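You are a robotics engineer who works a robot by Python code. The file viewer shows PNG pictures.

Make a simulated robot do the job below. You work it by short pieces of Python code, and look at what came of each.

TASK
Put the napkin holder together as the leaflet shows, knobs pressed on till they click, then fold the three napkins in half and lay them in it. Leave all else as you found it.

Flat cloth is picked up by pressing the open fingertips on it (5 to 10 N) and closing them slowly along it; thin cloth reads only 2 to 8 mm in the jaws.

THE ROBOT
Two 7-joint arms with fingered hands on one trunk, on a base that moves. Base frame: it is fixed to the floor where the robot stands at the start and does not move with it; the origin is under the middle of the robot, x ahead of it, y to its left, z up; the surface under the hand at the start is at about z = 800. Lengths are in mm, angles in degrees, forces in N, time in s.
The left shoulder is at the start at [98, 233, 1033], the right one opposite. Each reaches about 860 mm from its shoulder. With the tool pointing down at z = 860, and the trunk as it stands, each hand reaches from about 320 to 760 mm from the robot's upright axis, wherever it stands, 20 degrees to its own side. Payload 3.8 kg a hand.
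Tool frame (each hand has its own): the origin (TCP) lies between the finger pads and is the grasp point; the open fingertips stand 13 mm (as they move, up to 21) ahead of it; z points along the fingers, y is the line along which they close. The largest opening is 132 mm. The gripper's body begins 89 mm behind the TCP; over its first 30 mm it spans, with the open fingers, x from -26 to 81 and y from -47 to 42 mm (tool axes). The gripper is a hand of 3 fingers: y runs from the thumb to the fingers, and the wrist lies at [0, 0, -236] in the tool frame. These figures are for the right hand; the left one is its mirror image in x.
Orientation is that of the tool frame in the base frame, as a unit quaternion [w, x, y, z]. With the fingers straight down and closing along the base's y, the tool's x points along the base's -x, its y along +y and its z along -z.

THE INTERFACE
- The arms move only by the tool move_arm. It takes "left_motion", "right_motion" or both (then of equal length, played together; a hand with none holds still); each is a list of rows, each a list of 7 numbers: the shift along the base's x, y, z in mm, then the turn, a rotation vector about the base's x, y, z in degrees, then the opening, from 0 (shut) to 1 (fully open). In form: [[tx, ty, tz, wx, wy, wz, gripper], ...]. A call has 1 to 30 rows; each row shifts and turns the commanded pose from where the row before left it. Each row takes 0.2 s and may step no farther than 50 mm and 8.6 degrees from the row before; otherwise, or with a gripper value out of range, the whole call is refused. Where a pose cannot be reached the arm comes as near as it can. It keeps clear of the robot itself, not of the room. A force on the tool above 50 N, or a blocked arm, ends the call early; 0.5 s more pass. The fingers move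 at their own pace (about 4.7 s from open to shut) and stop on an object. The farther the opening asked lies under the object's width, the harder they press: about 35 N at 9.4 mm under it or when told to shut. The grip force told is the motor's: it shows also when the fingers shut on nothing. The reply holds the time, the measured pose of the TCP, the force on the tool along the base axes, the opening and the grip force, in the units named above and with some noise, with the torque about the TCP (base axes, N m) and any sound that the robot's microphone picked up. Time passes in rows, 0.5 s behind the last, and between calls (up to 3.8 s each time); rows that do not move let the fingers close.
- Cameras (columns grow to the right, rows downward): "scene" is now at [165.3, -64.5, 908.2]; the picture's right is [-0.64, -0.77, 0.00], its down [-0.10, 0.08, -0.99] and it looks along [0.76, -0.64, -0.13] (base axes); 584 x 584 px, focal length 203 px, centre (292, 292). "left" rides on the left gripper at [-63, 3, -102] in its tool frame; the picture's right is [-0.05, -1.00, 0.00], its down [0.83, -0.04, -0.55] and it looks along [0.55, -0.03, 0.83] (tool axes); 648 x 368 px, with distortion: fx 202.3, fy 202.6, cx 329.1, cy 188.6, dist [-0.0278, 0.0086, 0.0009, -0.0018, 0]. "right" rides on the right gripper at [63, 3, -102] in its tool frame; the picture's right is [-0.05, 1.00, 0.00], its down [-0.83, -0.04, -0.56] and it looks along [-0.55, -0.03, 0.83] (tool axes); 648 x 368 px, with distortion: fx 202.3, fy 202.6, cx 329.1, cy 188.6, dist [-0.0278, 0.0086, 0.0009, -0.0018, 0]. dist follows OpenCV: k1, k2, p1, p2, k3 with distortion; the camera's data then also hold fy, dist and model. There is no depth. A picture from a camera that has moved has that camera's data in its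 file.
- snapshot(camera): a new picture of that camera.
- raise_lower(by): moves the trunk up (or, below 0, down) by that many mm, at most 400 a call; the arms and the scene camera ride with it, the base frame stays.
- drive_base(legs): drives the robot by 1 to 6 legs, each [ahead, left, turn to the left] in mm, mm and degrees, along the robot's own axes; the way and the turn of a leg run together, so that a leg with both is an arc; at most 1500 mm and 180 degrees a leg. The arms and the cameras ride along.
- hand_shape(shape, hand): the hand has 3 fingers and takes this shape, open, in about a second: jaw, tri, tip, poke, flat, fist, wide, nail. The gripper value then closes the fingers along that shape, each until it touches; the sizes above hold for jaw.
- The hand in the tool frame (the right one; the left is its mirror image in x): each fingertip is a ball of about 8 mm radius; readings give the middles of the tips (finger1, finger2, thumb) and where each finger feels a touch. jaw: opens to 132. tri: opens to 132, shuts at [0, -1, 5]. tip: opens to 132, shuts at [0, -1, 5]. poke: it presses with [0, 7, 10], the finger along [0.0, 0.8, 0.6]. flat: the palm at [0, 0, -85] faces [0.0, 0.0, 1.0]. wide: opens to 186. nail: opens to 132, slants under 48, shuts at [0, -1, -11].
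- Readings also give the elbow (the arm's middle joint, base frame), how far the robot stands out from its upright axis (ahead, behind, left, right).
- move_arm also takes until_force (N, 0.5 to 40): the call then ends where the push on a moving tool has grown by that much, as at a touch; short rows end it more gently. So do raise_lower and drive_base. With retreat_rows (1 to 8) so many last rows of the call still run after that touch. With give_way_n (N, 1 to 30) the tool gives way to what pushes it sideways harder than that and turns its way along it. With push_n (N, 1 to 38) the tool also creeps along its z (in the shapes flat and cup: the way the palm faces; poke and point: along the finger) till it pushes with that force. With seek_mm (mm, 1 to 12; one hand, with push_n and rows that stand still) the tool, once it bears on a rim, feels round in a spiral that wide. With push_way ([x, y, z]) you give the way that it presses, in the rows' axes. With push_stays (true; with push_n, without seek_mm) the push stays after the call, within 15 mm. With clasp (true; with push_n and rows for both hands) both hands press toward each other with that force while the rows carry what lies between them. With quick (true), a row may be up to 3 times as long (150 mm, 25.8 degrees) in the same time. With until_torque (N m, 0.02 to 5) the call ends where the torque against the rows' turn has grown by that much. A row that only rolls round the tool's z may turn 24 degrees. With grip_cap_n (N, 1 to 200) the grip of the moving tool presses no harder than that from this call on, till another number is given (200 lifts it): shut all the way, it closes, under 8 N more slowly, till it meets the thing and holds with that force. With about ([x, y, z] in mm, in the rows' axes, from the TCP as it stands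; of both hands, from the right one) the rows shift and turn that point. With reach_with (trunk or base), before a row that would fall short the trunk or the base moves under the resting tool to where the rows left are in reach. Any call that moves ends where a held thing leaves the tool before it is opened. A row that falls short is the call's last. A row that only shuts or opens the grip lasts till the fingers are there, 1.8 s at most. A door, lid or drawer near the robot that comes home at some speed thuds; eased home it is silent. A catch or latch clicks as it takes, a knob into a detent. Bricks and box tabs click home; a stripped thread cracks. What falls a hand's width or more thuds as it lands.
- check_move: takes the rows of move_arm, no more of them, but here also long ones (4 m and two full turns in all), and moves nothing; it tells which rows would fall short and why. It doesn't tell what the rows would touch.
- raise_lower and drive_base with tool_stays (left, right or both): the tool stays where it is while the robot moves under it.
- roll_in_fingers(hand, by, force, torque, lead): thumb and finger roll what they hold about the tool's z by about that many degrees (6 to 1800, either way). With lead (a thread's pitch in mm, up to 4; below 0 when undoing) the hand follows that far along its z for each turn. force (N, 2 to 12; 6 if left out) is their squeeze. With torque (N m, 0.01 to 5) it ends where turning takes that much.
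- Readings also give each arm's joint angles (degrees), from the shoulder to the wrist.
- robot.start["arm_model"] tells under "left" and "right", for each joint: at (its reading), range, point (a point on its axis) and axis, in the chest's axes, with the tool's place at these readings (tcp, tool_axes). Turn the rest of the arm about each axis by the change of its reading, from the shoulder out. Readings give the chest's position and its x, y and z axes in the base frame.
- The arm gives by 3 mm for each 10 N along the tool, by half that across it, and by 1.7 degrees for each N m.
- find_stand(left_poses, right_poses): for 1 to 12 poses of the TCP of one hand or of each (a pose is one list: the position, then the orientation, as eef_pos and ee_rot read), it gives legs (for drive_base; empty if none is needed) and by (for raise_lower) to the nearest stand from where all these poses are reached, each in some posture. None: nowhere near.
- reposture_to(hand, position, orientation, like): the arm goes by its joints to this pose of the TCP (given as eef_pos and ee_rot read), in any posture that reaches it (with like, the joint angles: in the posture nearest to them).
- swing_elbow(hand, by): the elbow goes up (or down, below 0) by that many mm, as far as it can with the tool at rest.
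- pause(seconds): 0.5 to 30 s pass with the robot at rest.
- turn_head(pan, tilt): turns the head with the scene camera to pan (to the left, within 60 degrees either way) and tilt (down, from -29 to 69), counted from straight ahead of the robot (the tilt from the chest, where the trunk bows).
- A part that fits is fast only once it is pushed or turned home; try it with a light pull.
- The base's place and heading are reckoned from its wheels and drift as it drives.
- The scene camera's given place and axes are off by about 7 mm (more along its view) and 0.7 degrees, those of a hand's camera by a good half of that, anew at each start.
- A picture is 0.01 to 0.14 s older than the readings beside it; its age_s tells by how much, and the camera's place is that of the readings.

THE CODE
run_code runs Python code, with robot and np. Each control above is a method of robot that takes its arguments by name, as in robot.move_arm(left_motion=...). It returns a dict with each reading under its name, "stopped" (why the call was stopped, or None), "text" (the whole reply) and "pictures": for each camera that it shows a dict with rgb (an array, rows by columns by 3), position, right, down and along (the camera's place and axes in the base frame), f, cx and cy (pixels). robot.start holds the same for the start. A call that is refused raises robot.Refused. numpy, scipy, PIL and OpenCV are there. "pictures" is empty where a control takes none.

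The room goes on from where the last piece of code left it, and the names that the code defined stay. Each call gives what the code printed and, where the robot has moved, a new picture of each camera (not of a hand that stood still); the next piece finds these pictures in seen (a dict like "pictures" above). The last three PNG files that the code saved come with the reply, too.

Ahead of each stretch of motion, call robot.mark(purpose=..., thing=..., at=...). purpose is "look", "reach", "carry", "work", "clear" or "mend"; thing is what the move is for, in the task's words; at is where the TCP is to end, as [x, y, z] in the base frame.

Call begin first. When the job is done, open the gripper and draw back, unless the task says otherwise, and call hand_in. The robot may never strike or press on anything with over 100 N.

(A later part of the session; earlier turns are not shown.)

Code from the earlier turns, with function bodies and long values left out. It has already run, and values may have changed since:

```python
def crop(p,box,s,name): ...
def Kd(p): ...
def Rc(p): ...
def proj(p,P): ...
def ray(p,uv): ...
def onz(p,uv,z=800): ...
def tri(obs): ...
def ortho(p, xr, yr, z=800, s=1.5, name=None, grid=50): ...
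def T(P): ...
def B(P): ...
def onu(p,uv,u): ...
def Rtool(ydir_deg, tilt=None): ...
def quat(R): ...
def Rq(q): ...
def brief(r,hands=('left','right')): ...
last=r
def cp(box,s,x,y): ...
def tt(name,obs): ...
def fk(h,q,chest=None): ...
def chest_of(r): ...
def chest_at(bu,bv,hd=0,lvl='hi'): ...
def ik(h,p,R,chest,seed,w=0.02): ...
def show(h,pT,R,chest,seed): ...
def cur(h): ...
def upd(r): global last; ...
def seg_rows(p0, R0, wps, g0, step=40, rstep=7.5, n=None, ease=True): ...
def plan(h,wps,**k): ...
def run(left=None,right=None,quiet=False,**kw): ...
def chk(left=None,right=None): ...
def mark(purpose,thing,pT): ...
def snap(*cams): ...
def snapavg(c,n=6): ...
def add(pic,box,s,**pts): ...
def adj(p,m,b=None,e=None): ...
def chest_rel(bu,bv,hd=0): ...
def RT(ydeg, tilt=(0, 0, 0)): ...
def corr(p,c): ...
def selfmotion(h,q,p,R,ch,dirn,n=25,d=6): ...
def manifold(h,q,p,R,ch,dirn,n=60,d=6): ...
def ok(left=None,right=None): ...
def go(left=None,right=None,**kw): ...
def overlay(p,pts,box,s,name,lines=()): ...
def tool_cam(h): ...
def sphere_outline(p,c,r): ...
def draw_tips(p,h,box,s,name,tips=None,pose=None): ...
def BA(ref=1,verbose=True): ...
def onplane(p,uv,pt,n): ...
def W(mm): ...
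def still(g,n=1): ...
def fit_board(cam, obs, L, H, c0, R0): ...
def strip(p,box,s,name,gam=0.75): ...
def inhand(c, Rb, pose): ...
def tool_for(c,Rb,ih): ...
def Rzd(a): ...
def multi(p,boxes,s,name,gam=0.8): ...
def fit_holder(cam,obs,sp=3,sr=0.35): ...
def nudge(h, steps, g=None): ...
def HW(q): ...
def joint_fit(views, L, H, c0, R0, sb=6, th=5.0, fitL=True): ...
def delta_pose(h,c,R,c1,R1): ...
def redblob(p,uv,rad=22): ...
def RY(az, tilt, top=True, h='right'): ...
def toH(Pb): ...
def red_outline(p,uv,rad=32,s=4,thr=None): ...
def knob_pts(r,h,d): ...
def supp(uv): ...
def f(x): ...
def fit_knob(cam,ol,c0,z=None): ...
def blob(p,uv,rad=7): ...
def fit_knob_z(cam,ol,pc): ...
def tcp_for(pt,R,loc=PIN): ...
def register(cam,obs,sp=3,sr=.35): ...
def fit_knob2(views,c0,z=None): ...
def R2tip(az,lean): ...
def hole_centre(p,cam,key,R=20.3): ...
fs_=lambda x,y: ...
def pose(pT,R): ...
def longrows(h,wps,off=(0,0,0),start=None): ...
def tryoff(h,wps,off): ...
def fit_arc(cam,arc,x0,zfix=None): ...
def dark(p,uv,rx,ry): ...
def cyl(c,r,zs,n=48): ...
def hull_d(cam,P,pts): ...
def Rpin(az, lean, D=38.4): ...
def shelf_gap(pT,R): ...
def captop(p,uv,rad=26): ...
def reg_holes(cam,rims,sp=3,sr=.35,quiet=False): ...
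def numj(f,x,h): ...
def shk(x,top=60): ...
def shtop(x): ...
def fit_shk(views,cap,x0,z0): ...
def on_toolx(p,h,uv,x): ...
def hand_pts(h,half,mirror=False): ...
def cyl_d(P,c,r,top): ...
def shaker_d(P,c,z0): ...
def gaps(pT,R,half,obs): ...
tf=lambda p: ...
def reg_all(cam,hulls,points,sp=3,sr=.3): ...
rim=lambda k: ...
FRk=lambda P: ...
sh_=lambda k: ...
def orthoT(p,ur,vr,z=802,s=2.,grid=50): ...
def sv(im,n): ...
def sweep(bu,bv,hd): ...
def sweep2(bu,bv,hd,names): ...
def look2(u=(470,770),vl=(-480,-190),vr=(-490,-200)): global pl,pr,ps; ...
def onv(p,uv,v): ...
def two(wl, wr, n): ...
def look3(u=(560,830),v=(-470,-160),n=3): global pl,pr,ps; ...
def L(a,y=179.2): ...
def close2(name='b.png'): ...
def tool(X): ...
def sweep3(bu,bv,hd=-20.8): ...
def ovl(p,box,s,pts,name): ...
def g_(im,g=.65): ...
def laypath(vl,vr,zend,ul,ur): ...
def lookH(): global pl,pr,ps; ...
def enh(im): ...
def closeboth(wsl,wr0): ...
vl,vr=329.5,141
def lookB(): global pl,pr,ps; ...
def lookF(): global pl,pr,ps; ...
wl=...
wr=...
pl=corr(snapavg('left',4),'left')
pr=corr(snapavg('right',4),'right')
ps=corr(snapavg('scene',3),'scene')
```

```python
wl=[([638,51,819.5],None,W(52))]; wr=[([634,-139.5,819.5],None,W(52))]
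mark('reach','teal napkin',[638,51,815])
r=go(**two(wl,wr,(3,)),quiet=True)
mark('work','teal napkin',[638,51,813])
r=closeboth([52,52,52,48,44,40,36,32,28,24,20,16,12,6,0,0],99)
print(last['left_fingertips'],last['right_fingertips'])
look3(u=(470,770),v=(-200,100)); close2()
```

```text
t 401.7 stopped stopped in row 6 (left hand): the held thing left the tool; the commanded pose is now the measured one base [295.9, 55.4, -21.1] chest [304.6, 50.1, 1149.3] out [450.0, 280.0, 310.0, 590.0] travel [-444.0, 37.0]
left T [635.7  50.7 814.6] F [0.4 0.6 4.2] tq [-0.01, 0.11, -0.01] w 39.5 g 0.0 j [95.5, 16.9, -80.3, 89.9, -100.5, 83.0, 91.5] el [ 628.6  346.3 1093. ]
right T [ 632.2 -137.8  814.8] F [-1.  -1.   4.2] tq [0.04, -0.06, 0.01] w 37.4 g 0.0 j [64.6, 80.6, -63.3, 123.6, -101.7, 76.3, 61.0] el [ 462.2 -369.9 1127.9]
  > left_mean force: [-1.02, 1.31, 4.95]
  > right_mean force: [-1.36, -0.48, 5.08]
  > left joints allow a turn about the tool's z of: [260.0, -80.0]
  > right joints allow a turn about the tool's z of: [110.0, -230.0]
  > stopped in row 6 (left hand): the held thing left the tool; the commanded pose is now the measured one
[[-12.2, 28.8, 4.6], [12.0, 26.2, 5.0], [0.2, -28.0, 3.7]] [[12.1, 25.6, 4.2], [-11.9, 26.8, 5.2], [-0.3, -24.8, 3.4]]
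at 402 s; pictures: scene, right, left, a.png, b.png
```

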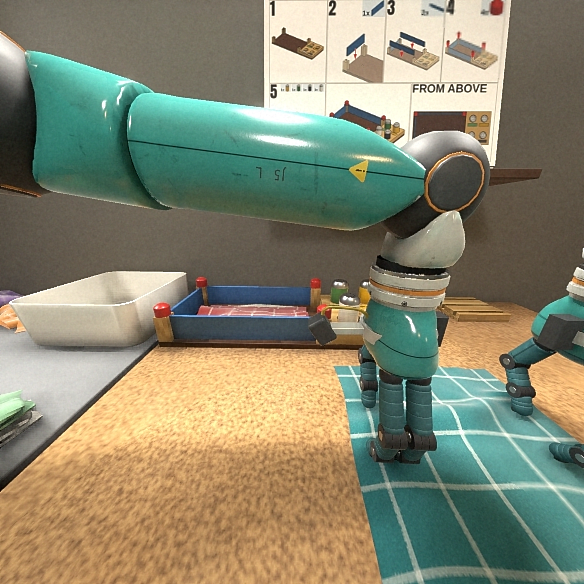

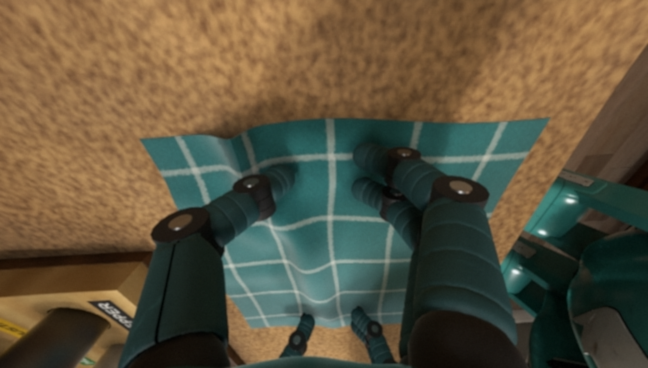

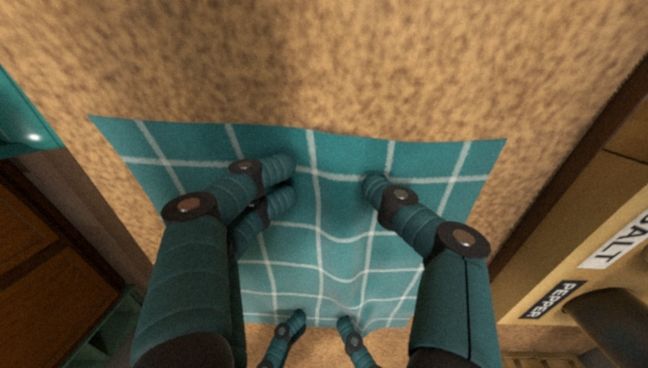

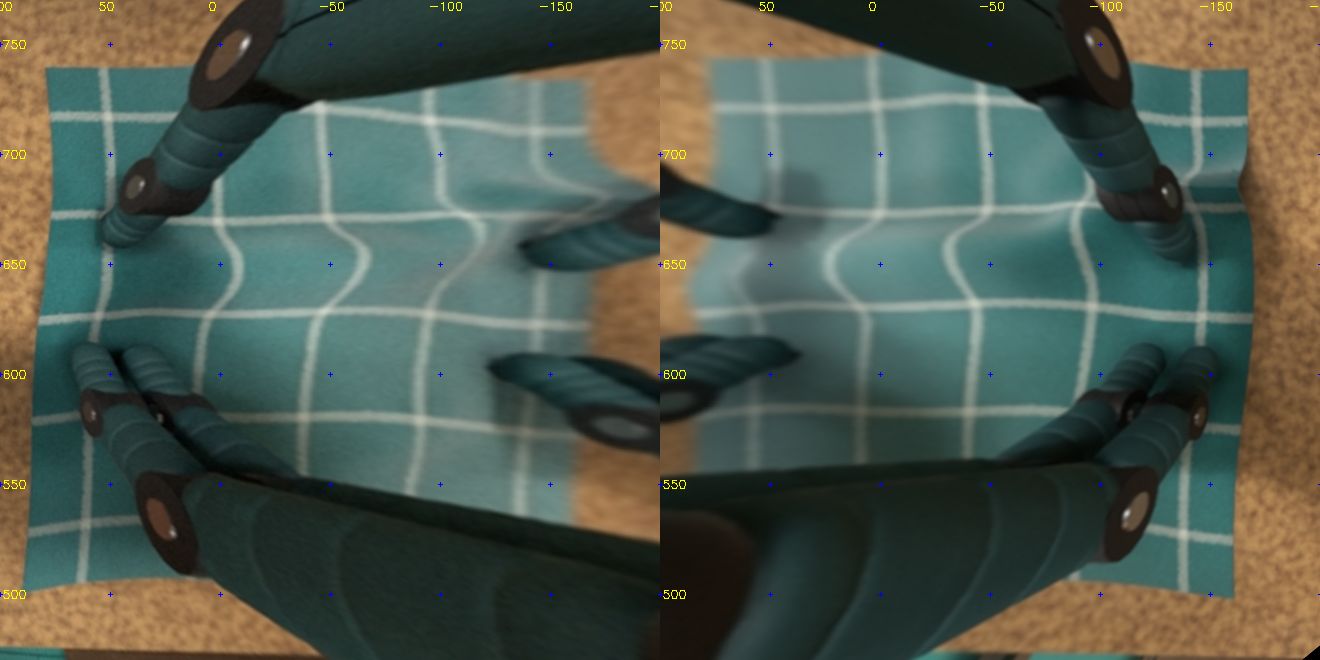

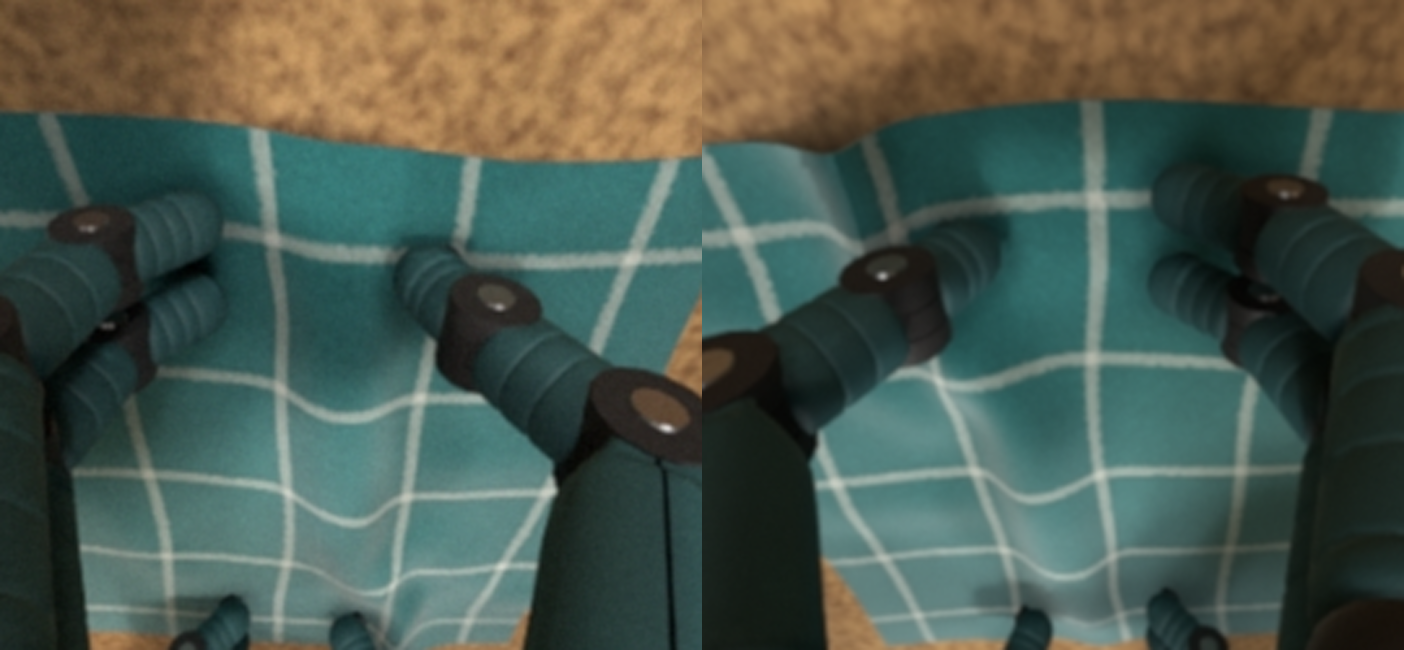

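```python
mark('mend','teal napkin',[638,-139,821])
r=go(right=nudge('right',[(1,0,7)],W(40))+nudge('right',[(5,-1,0)],W(52)),quiet=True)
mark('work','teal napkin',[636,51,813])
r=run(left=[[0,0,0,0,0,0,W(w)] for w in [39,39,36,32,28,24,20,16,12,6,0,0]],push_n=8,grip_cap_n=14)
print(last['left_fingertips'],last['right_fingertips'])
look3(u=(470,770),v=(-200,100)); close2()
```

```text
t 407.9 stopped None base [295.8, 55.4, -21.1] chest [304.2, 50.2, 1149.2] out [450.0, 280.0, 310.0, 590.0] travel [-444.0, 37.0]
left T [633.5  49.9 812.2] F [-3.1  1.   9.1] tq [0.09, 0.15, 0.01] w 9.7 g 13.9 j [95.3, 16.6, -80.5, 89.9, -100.6, 82.9, 91.6] el [ 629.3  345.5 1091.1]
  > left_mean force: [-2.46, 2.09, 7.73]
  > right_mean force: [-0.08, -0.26, -0.13]
  > left joints allow a turn about the tool's z of: [260.0, -80.0]
[[-12.0, 9.0, 2.4], [11.8, 11.2, 3.0], [-0.7, -4.4, 0.3]] [[11.8, 33.7, 4.7], [-12.1, 33.7, 4.2], [0.2, -35.4, 4.9]]
at 408 s; pictures: scene, right, left, a.png, b.png
```

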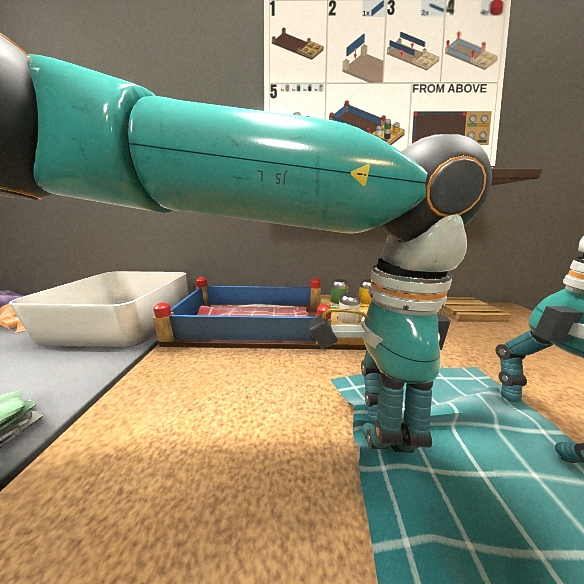

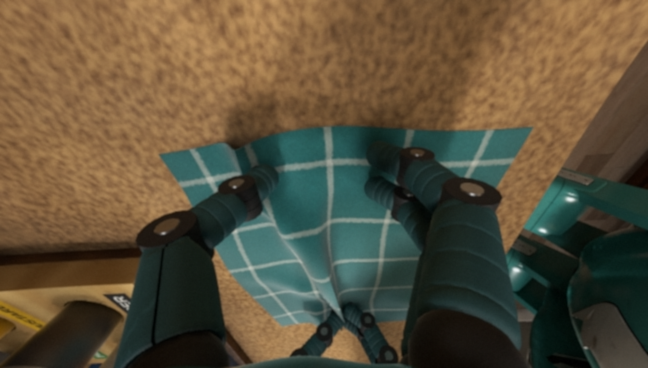

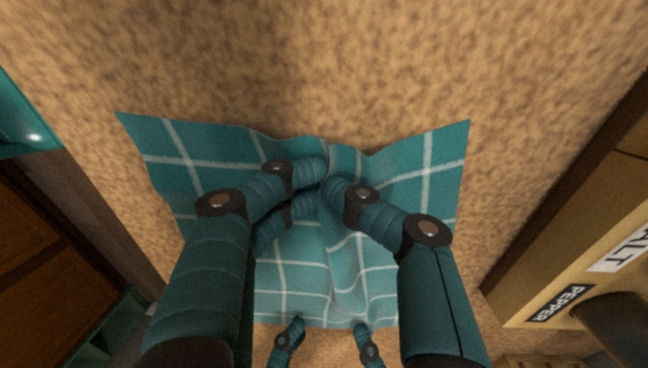

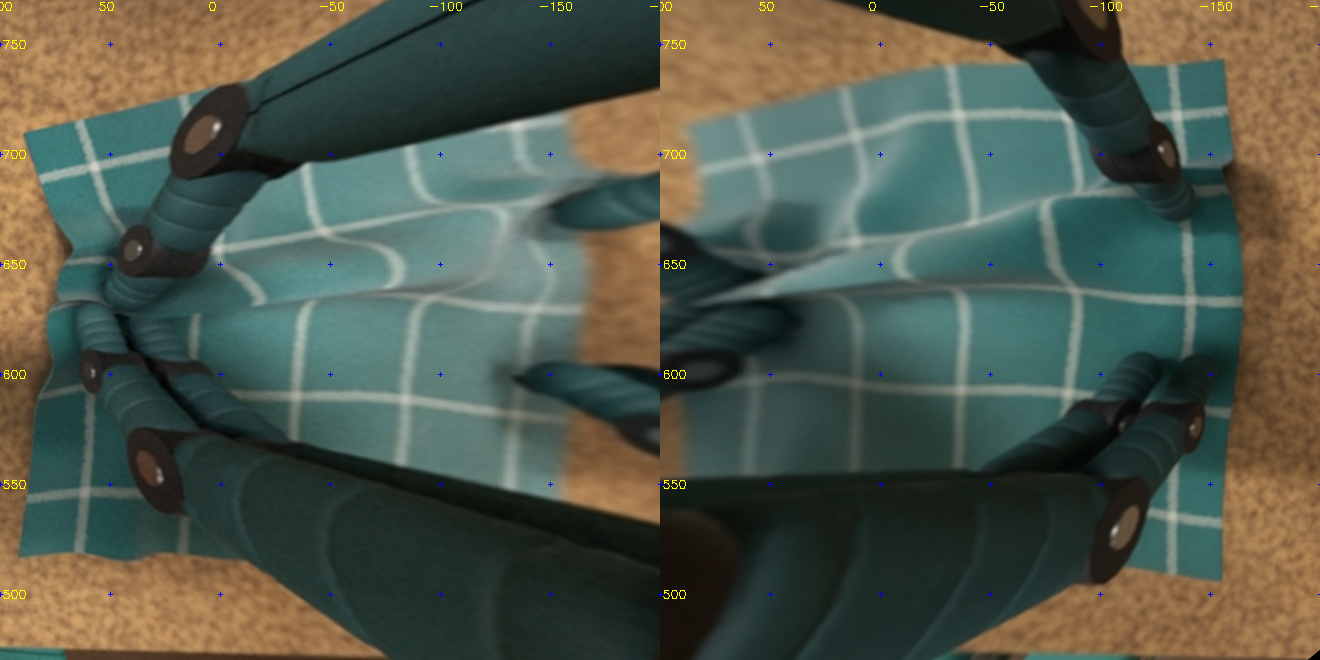

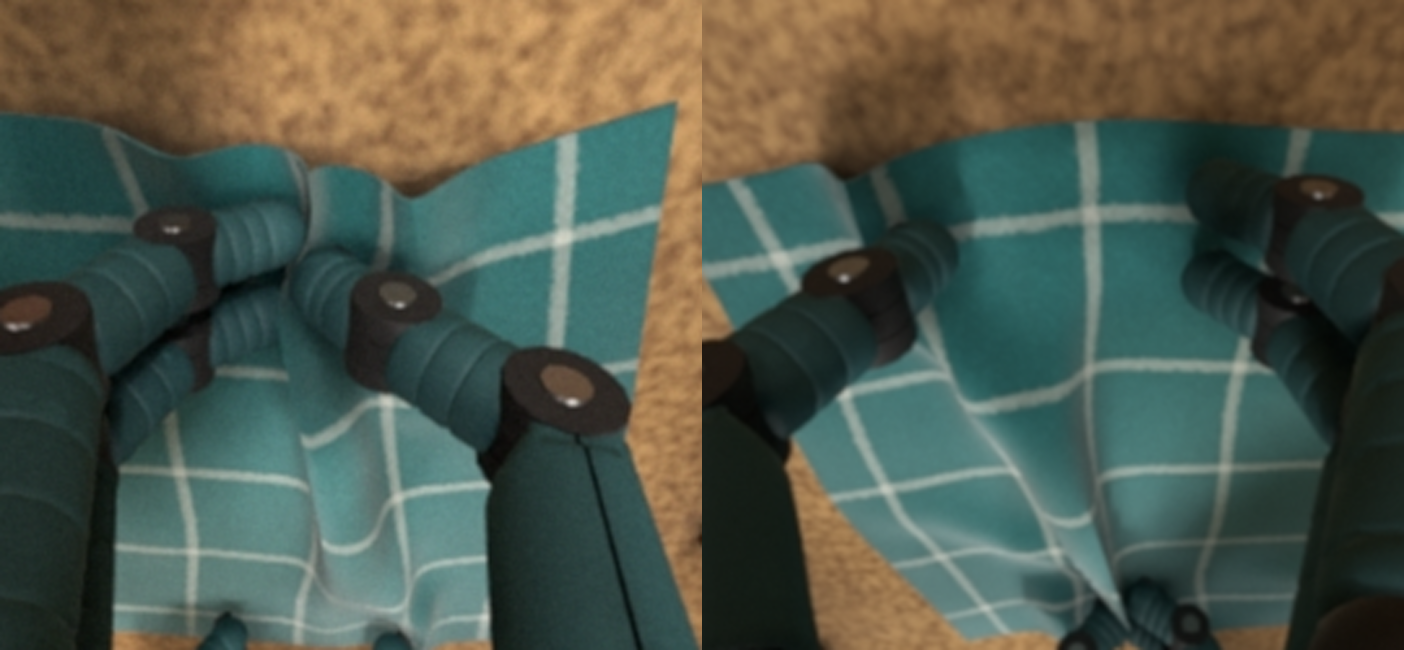

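```python
mark('work','teal napkin',[646,-134,813])
r=go(right=plan('right',[([646.5,-134,820],None,W(52))],n=2),quiet=True)
r=run(right=[[0,0,0,0,0,0,W(w)] for w in [52,52,52,52,48,44,40,36,32,28]],push_n=8,grip_cap_n=14)
print(last['right_fingertips'])
look3(u=(470,770),v=(-200,100)); close2()
```

```text
t 412.5 stopped stopped in row 10 (right hand): the held thing left the tool; the commanded pose is now the measured one base [295.9, 55.4, -21.1] chest [304.7, 50.0, 1149.0] out [460.0, 280.0, 310.0, 580.0] travel [-444.0, 37.0]
right T [ 646.9 -134.1  815.2] F [-0.  -0.8  4.1] tq [0.05, 0.01, -0.01] w 27.2 g 0.1 j [65.6, 78.6, -62.9, 120.6, -101.0, 77.3, 59.7] el [ 470.9 -364.4 1123. ]
  > left_mean force: [-2.78, 1.39, 10.02]
  > right_mean force: [-1.6, 0.52, 6.5]
  > right joints allow a turn about the tool's z of: [110.0, -230.0]
  > stopped in row 10 (right hand): the held thing left the tool; the commanded pose is now the measured one
[[12.4, 19.9, 4.6], [-12.2, 21.0, 5.5], [0.5, -20.5, 3.0]]
at 413 s; pictures: scene, right, left, a.png, b.png
```

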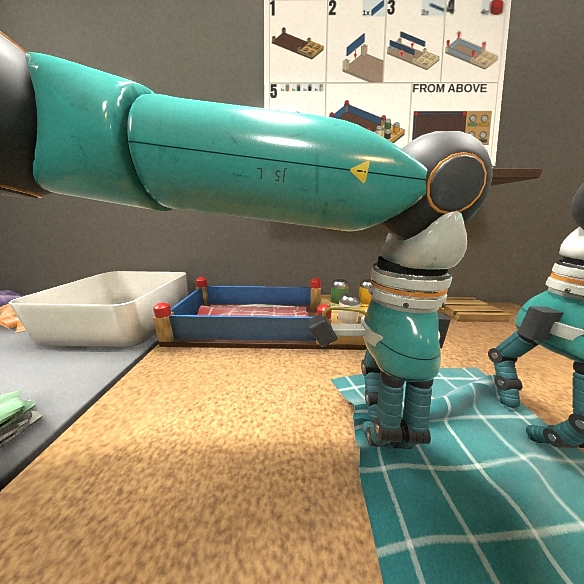

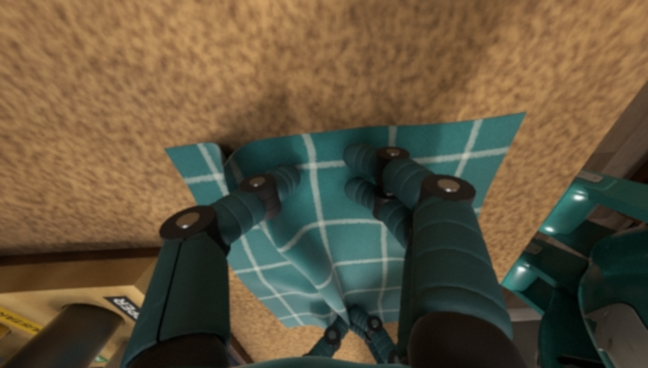

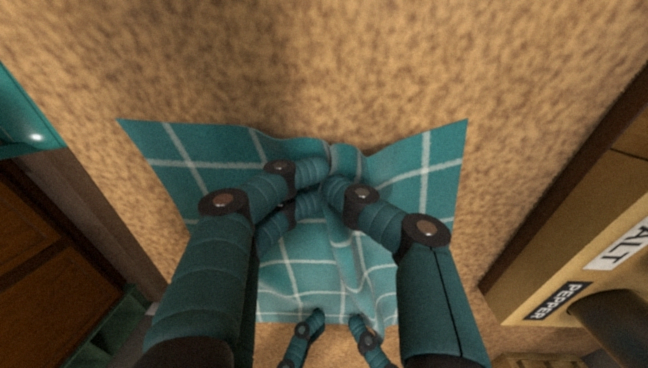

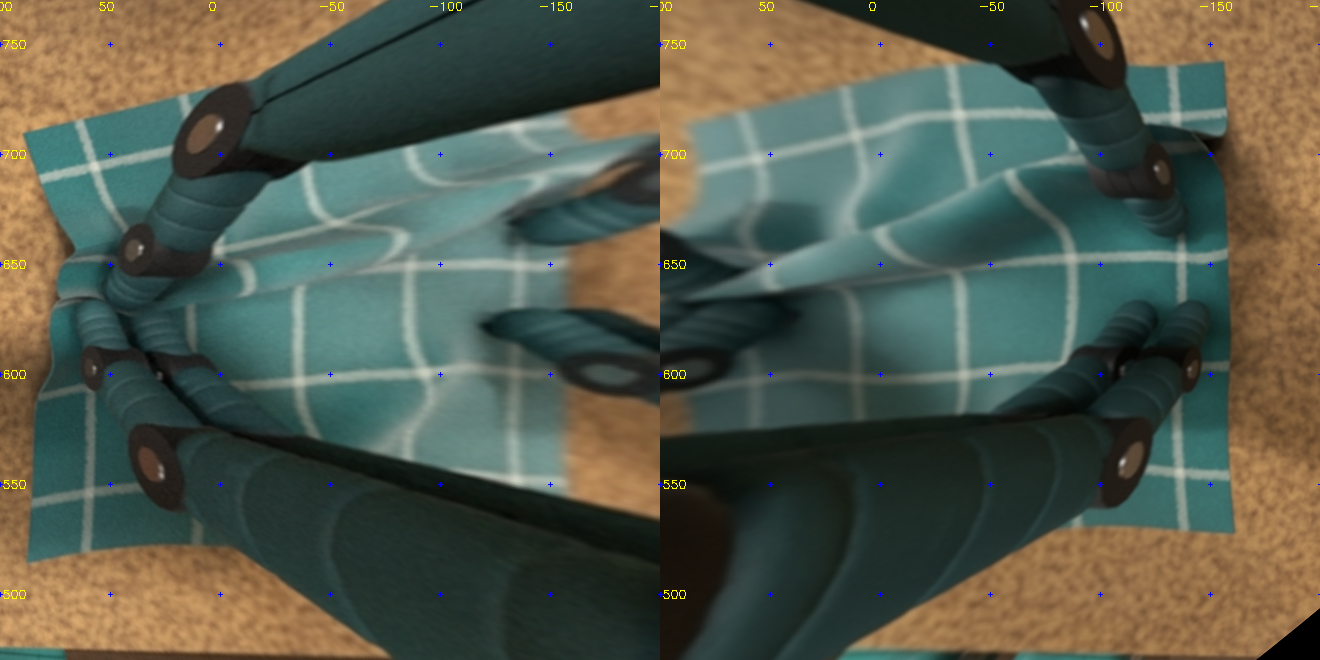

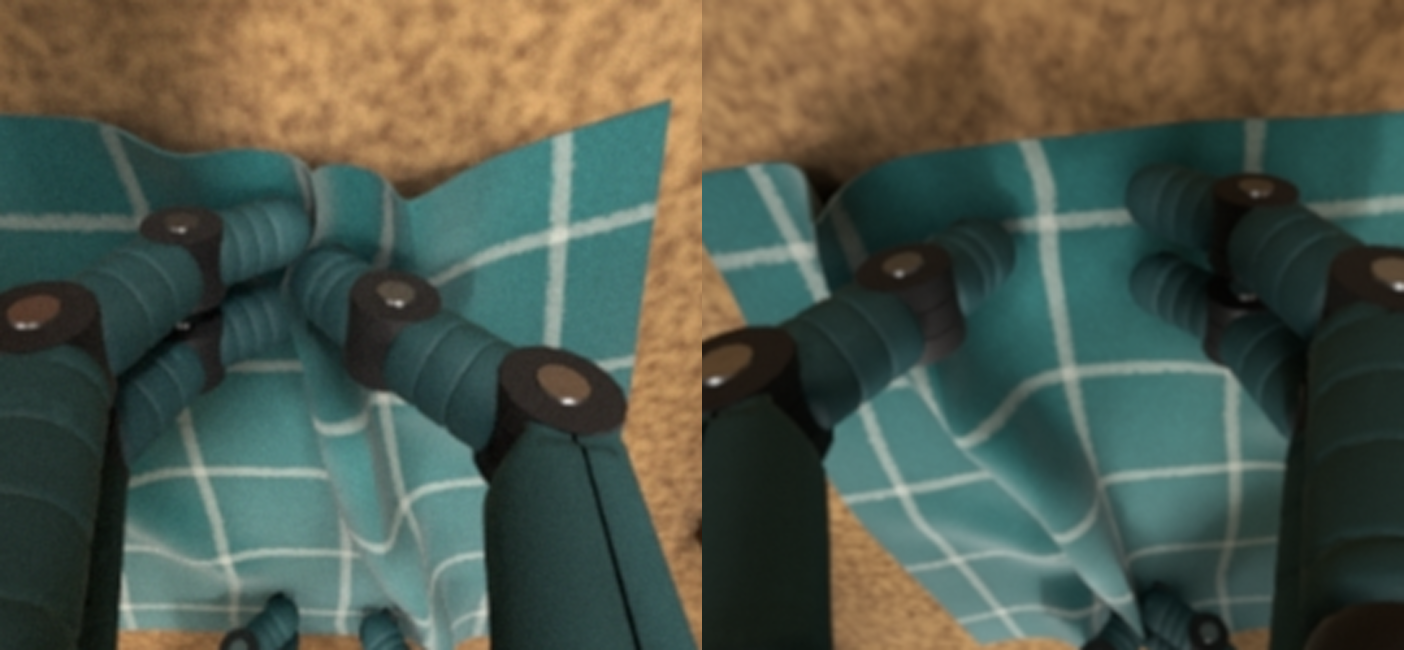

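```python
brief(last)
look3(u=(470,770),v=(-200,100),n=4); close2()
```

```text
t 412.5 stopped stopped in row 10 (right hand): the held thing left the tool; the commanded pose is now the measured one base [295.9, 55.4, -21.1] chest [304.7, 50.0, 1149.0] out [460.0, 280.0, 310.0, 580.0] travel [-444.0, 37.0]
left T [633.8  50.  814.1] F [-0.5  0.4  1.5] tq [0.0, 0.07, 0.01] w 6.7 g 14.2 j [95.5, 16.8, -80.3, 90.0, -100.5, 83.0, 91.6] el [ 629.   345.6 1091.9]
right T [ 646.9 -134.1  815.2] F [-0.  -0.8  4.1] tq [0.05, 0.01, -0.01] w 27.2 g 0.1 j [65.6, 78.6, -62.9, 120.6, -101.0, 77.3, 59.7] el [ 470.9 -364.4 1123. ]
  > left_mean force: [-2.78, 1.39, 10.02]
  > right_mean force: [-1.6, 0.52, 6.5]
  > right joints allow a turn about the tool's z of: [110.0, -230.0]
  > stopped in row 10 (right hand): the held thing left the tool; the commanded pose is now the measured one
at 413 s; pictures: a.png, b.png
```

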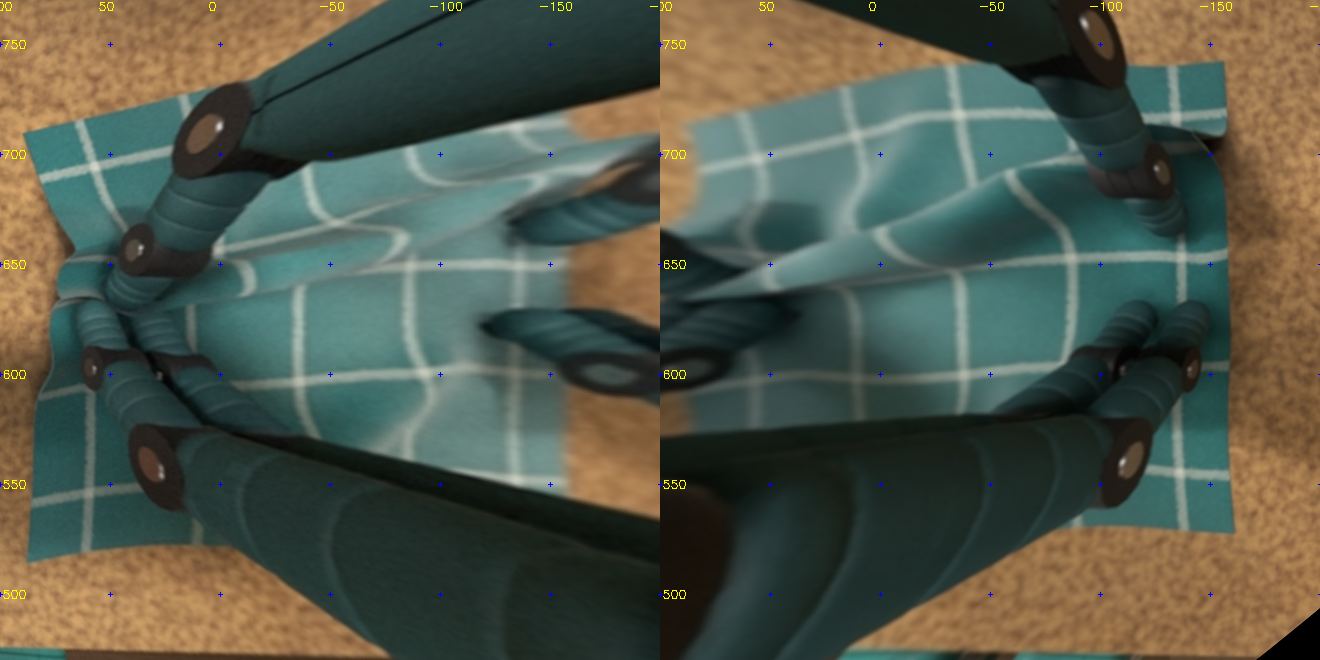

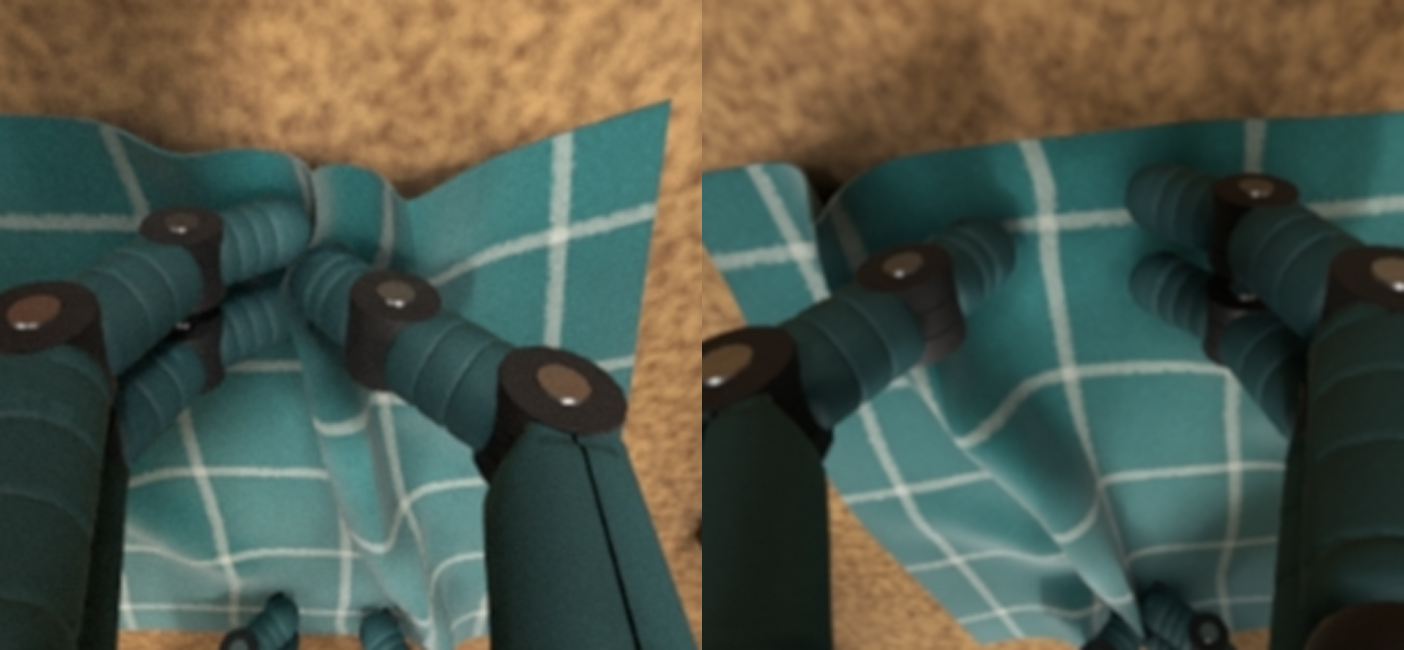

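```python
mark('mend','teal napkin',[613,-139,815])
r=run(right=nudge('right',[(0,0,0)]+[(-6.8,-1,0)]*5,W(27)),push_n=7,grip_cap_n=14)
print(last['right_fingertips'])
look3(u=(470,770),v=(-200,100)); close2()
```

```text
t 414.2 stopped stopped in row 6 (right hand): the held thing left the tool; the commanded pose is now the measured one base [295.8, 55.3, -21.1] chest [304.5, 49.9, 1149.2] out [450.0, 280.0, 310.0, 590.0] travel [-444.0, 37.0]
right T [ 622.1 -138.5  815.5] F [-0.4 -2.4  5.8] tq [-0.05, 0.0, 0.0] w 26.8 g 0.0 j [63.4, 81.7, -62.5, 125.8, -102.2, 76.2, 62.0] el [ 456.3 -373.3 1130.2]
  > right_touch: [-, -, [1.6, -24.8, 14.5]]
  > right joints allow a turn about the tool's z of: [110.0, -230.0]
  > stopped in row 6 (right hand): the held thing left the tool; the commanded pose is now the measured one
[[11.5, 22.5, 5.5], [-12.4, 22.1, 5.2], [-0.3, -23.3, 4.4]]
at 414 s; pictures: scene, right, a.png, b.png
```

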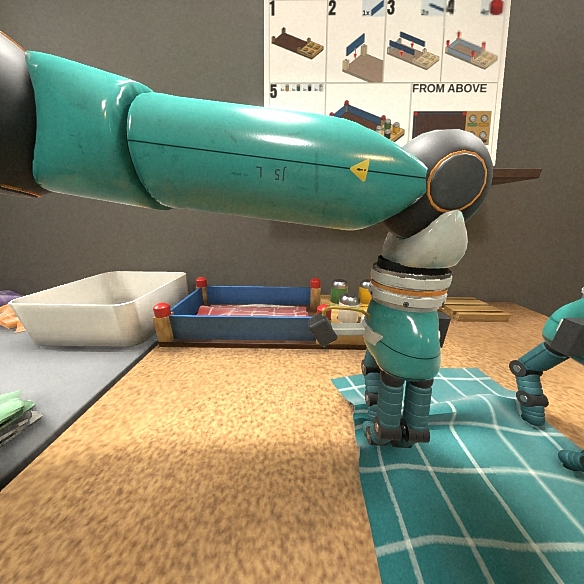

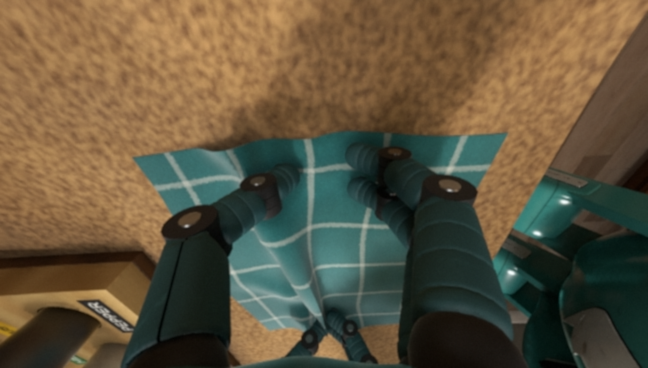

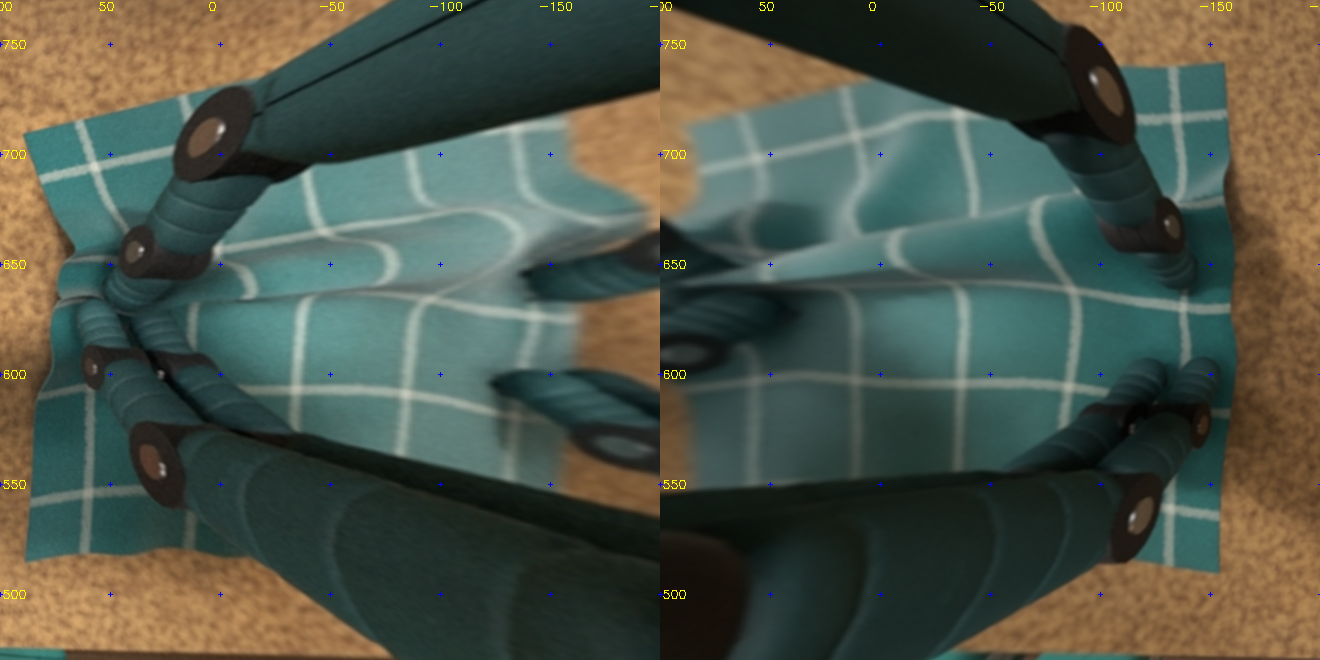

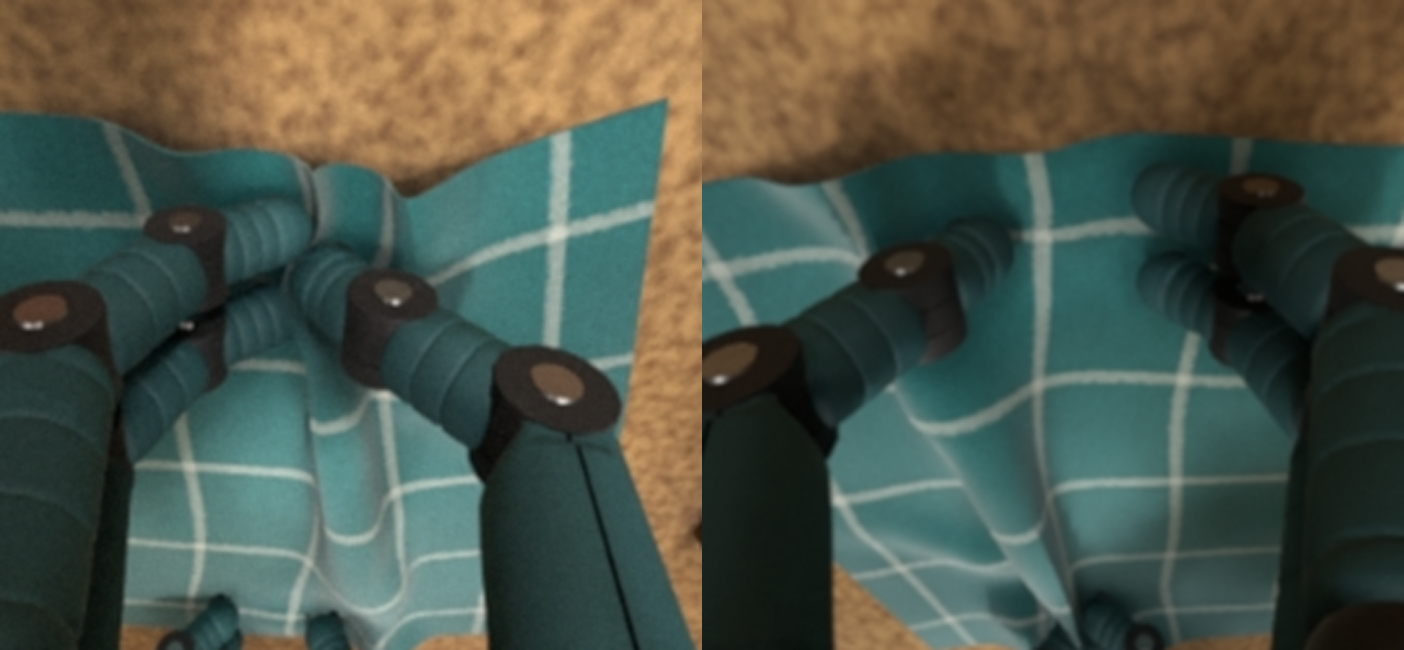

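```python
mark('mend','teal napkin',[642,-132,815])
r=go(right=plan('right',[([622,-137,834],None,W(36))],n=2)+nudge('right',[(10,2.5,1)],W(48))+nudge('right',[(10,2.5,-1)],W(60))+nudge('right',[(0,0,-7),(0,0,-8)],W(60)),quiet=True)
mark('work','teal napkin',[642,-132,813])
r=run(right=[[0,0,0,0,0,0,W(w)] for w in [60,60,60,60,56,52,48,44]],push_n=9,grip_cap_n=14)
print(last['right_fingertips'])
look3(u=(470,770),v=(-200,100)); close2()
```

```text
t 419.6 stopped None base [295.7, 55.4, -21.1] chest [304.2, 50.3, 1149.1] out [450.0, 280.0, 310.0, 580.0] travel [-444.0, 37.0]
right T [ 640.3 -130.4  813.7] F [-4.1 -0.2  6.7] tq [0.04, 0.18, -0.03] w 33.4 g 3.9 j [64.6, 78.2, -62.1, 121.7, -101.7, 78.0, 60.9] el [ 470.  -364.8 1119.1]
  > left_mean force: [0.51, -0.01, 1.47]
  > right_mean force: [-1.99, 0.07, 8.27]
  > right joints allow a turn about the tool's z of: [110.0, -230.0]
[[11.8, 25.4, 4.6], [-12.5, 21.0, 2.5], [0.3, -18.4, 1.0]]
at 420 s; pictures: scene, right, a.png, b.png
```

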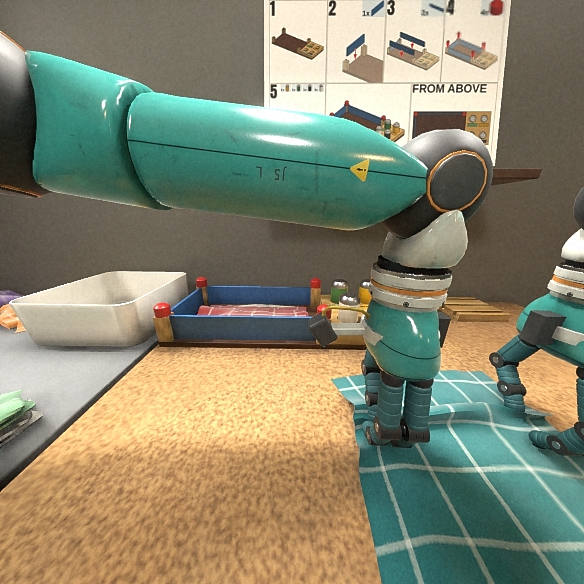

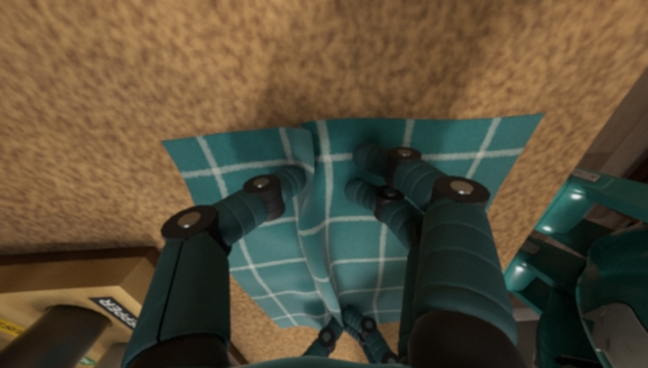

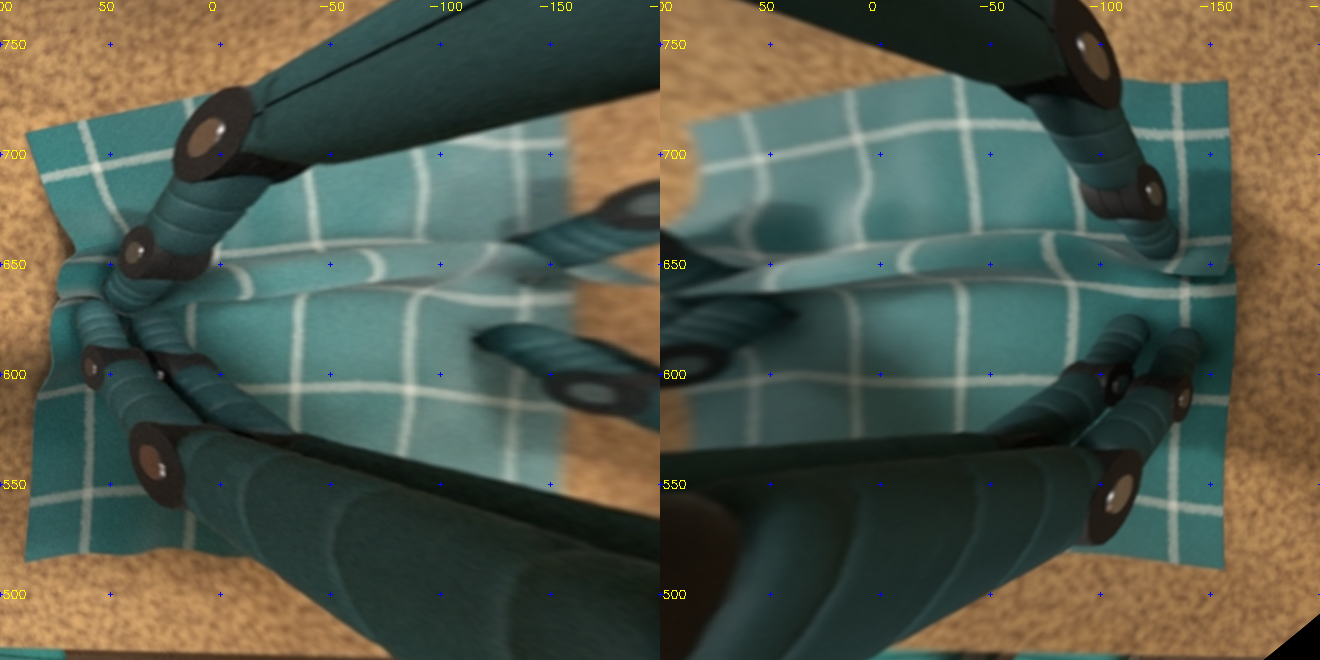

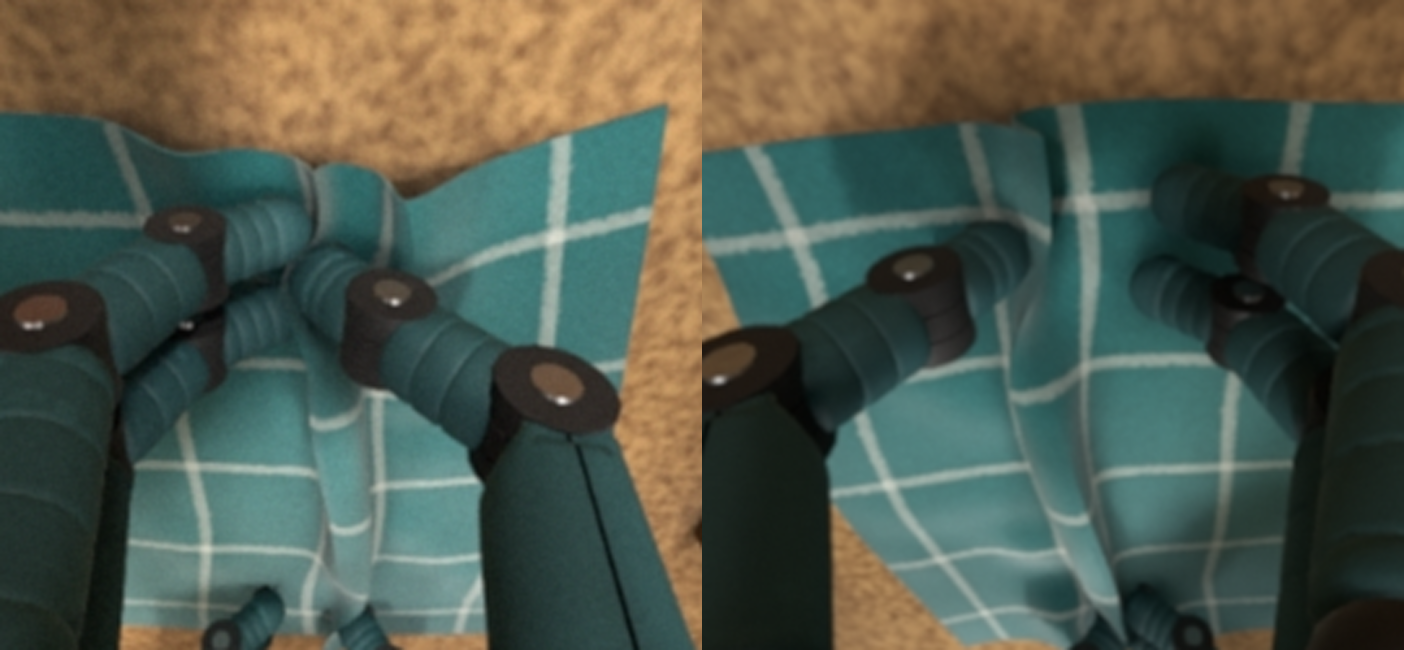

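```python
r=run(right=[[0,0,0,0,0,0,W(w)] for w in [32,28,24,20,16,12,6,0,0]],push_n=8,grip_cap_n=14)
print(last['right_fingertips'])
look3(u=(470,770),v=(-200,100)); close2()
```

```text
t 422.4 stopped None base [295.8, 55.4, -21.1] chest [304.0, 50.4, 1149.2] out [450.0, 280.0, 310.0, 580.0] travel [-444.0, 37.0]
right T [ 640.6 -130.6  813.4] F [-4.7 -0.7  8.5] tq [0.04, 0.17, -0.03] w 7.0 g 13.9 j [64.6, 78.1, -62.1, 121.6, -101.8, 78.0, 60.8] el [ 470.8 -364.4 1119.1]
  > left_mean force: [0.47, -0.09, 1.21]
  > right_mean force: [-3.38, 0.79, 7.83]
  > right joints allow a turn about the tool's z of: [110.0, -230.0]
[[12.7, 13.9, 3.5], [-11.5, 3.9, 2.0], [0.6, -0.3, -1.0]]
at 423 s; pictures: scene, right, a.png, b.png
```

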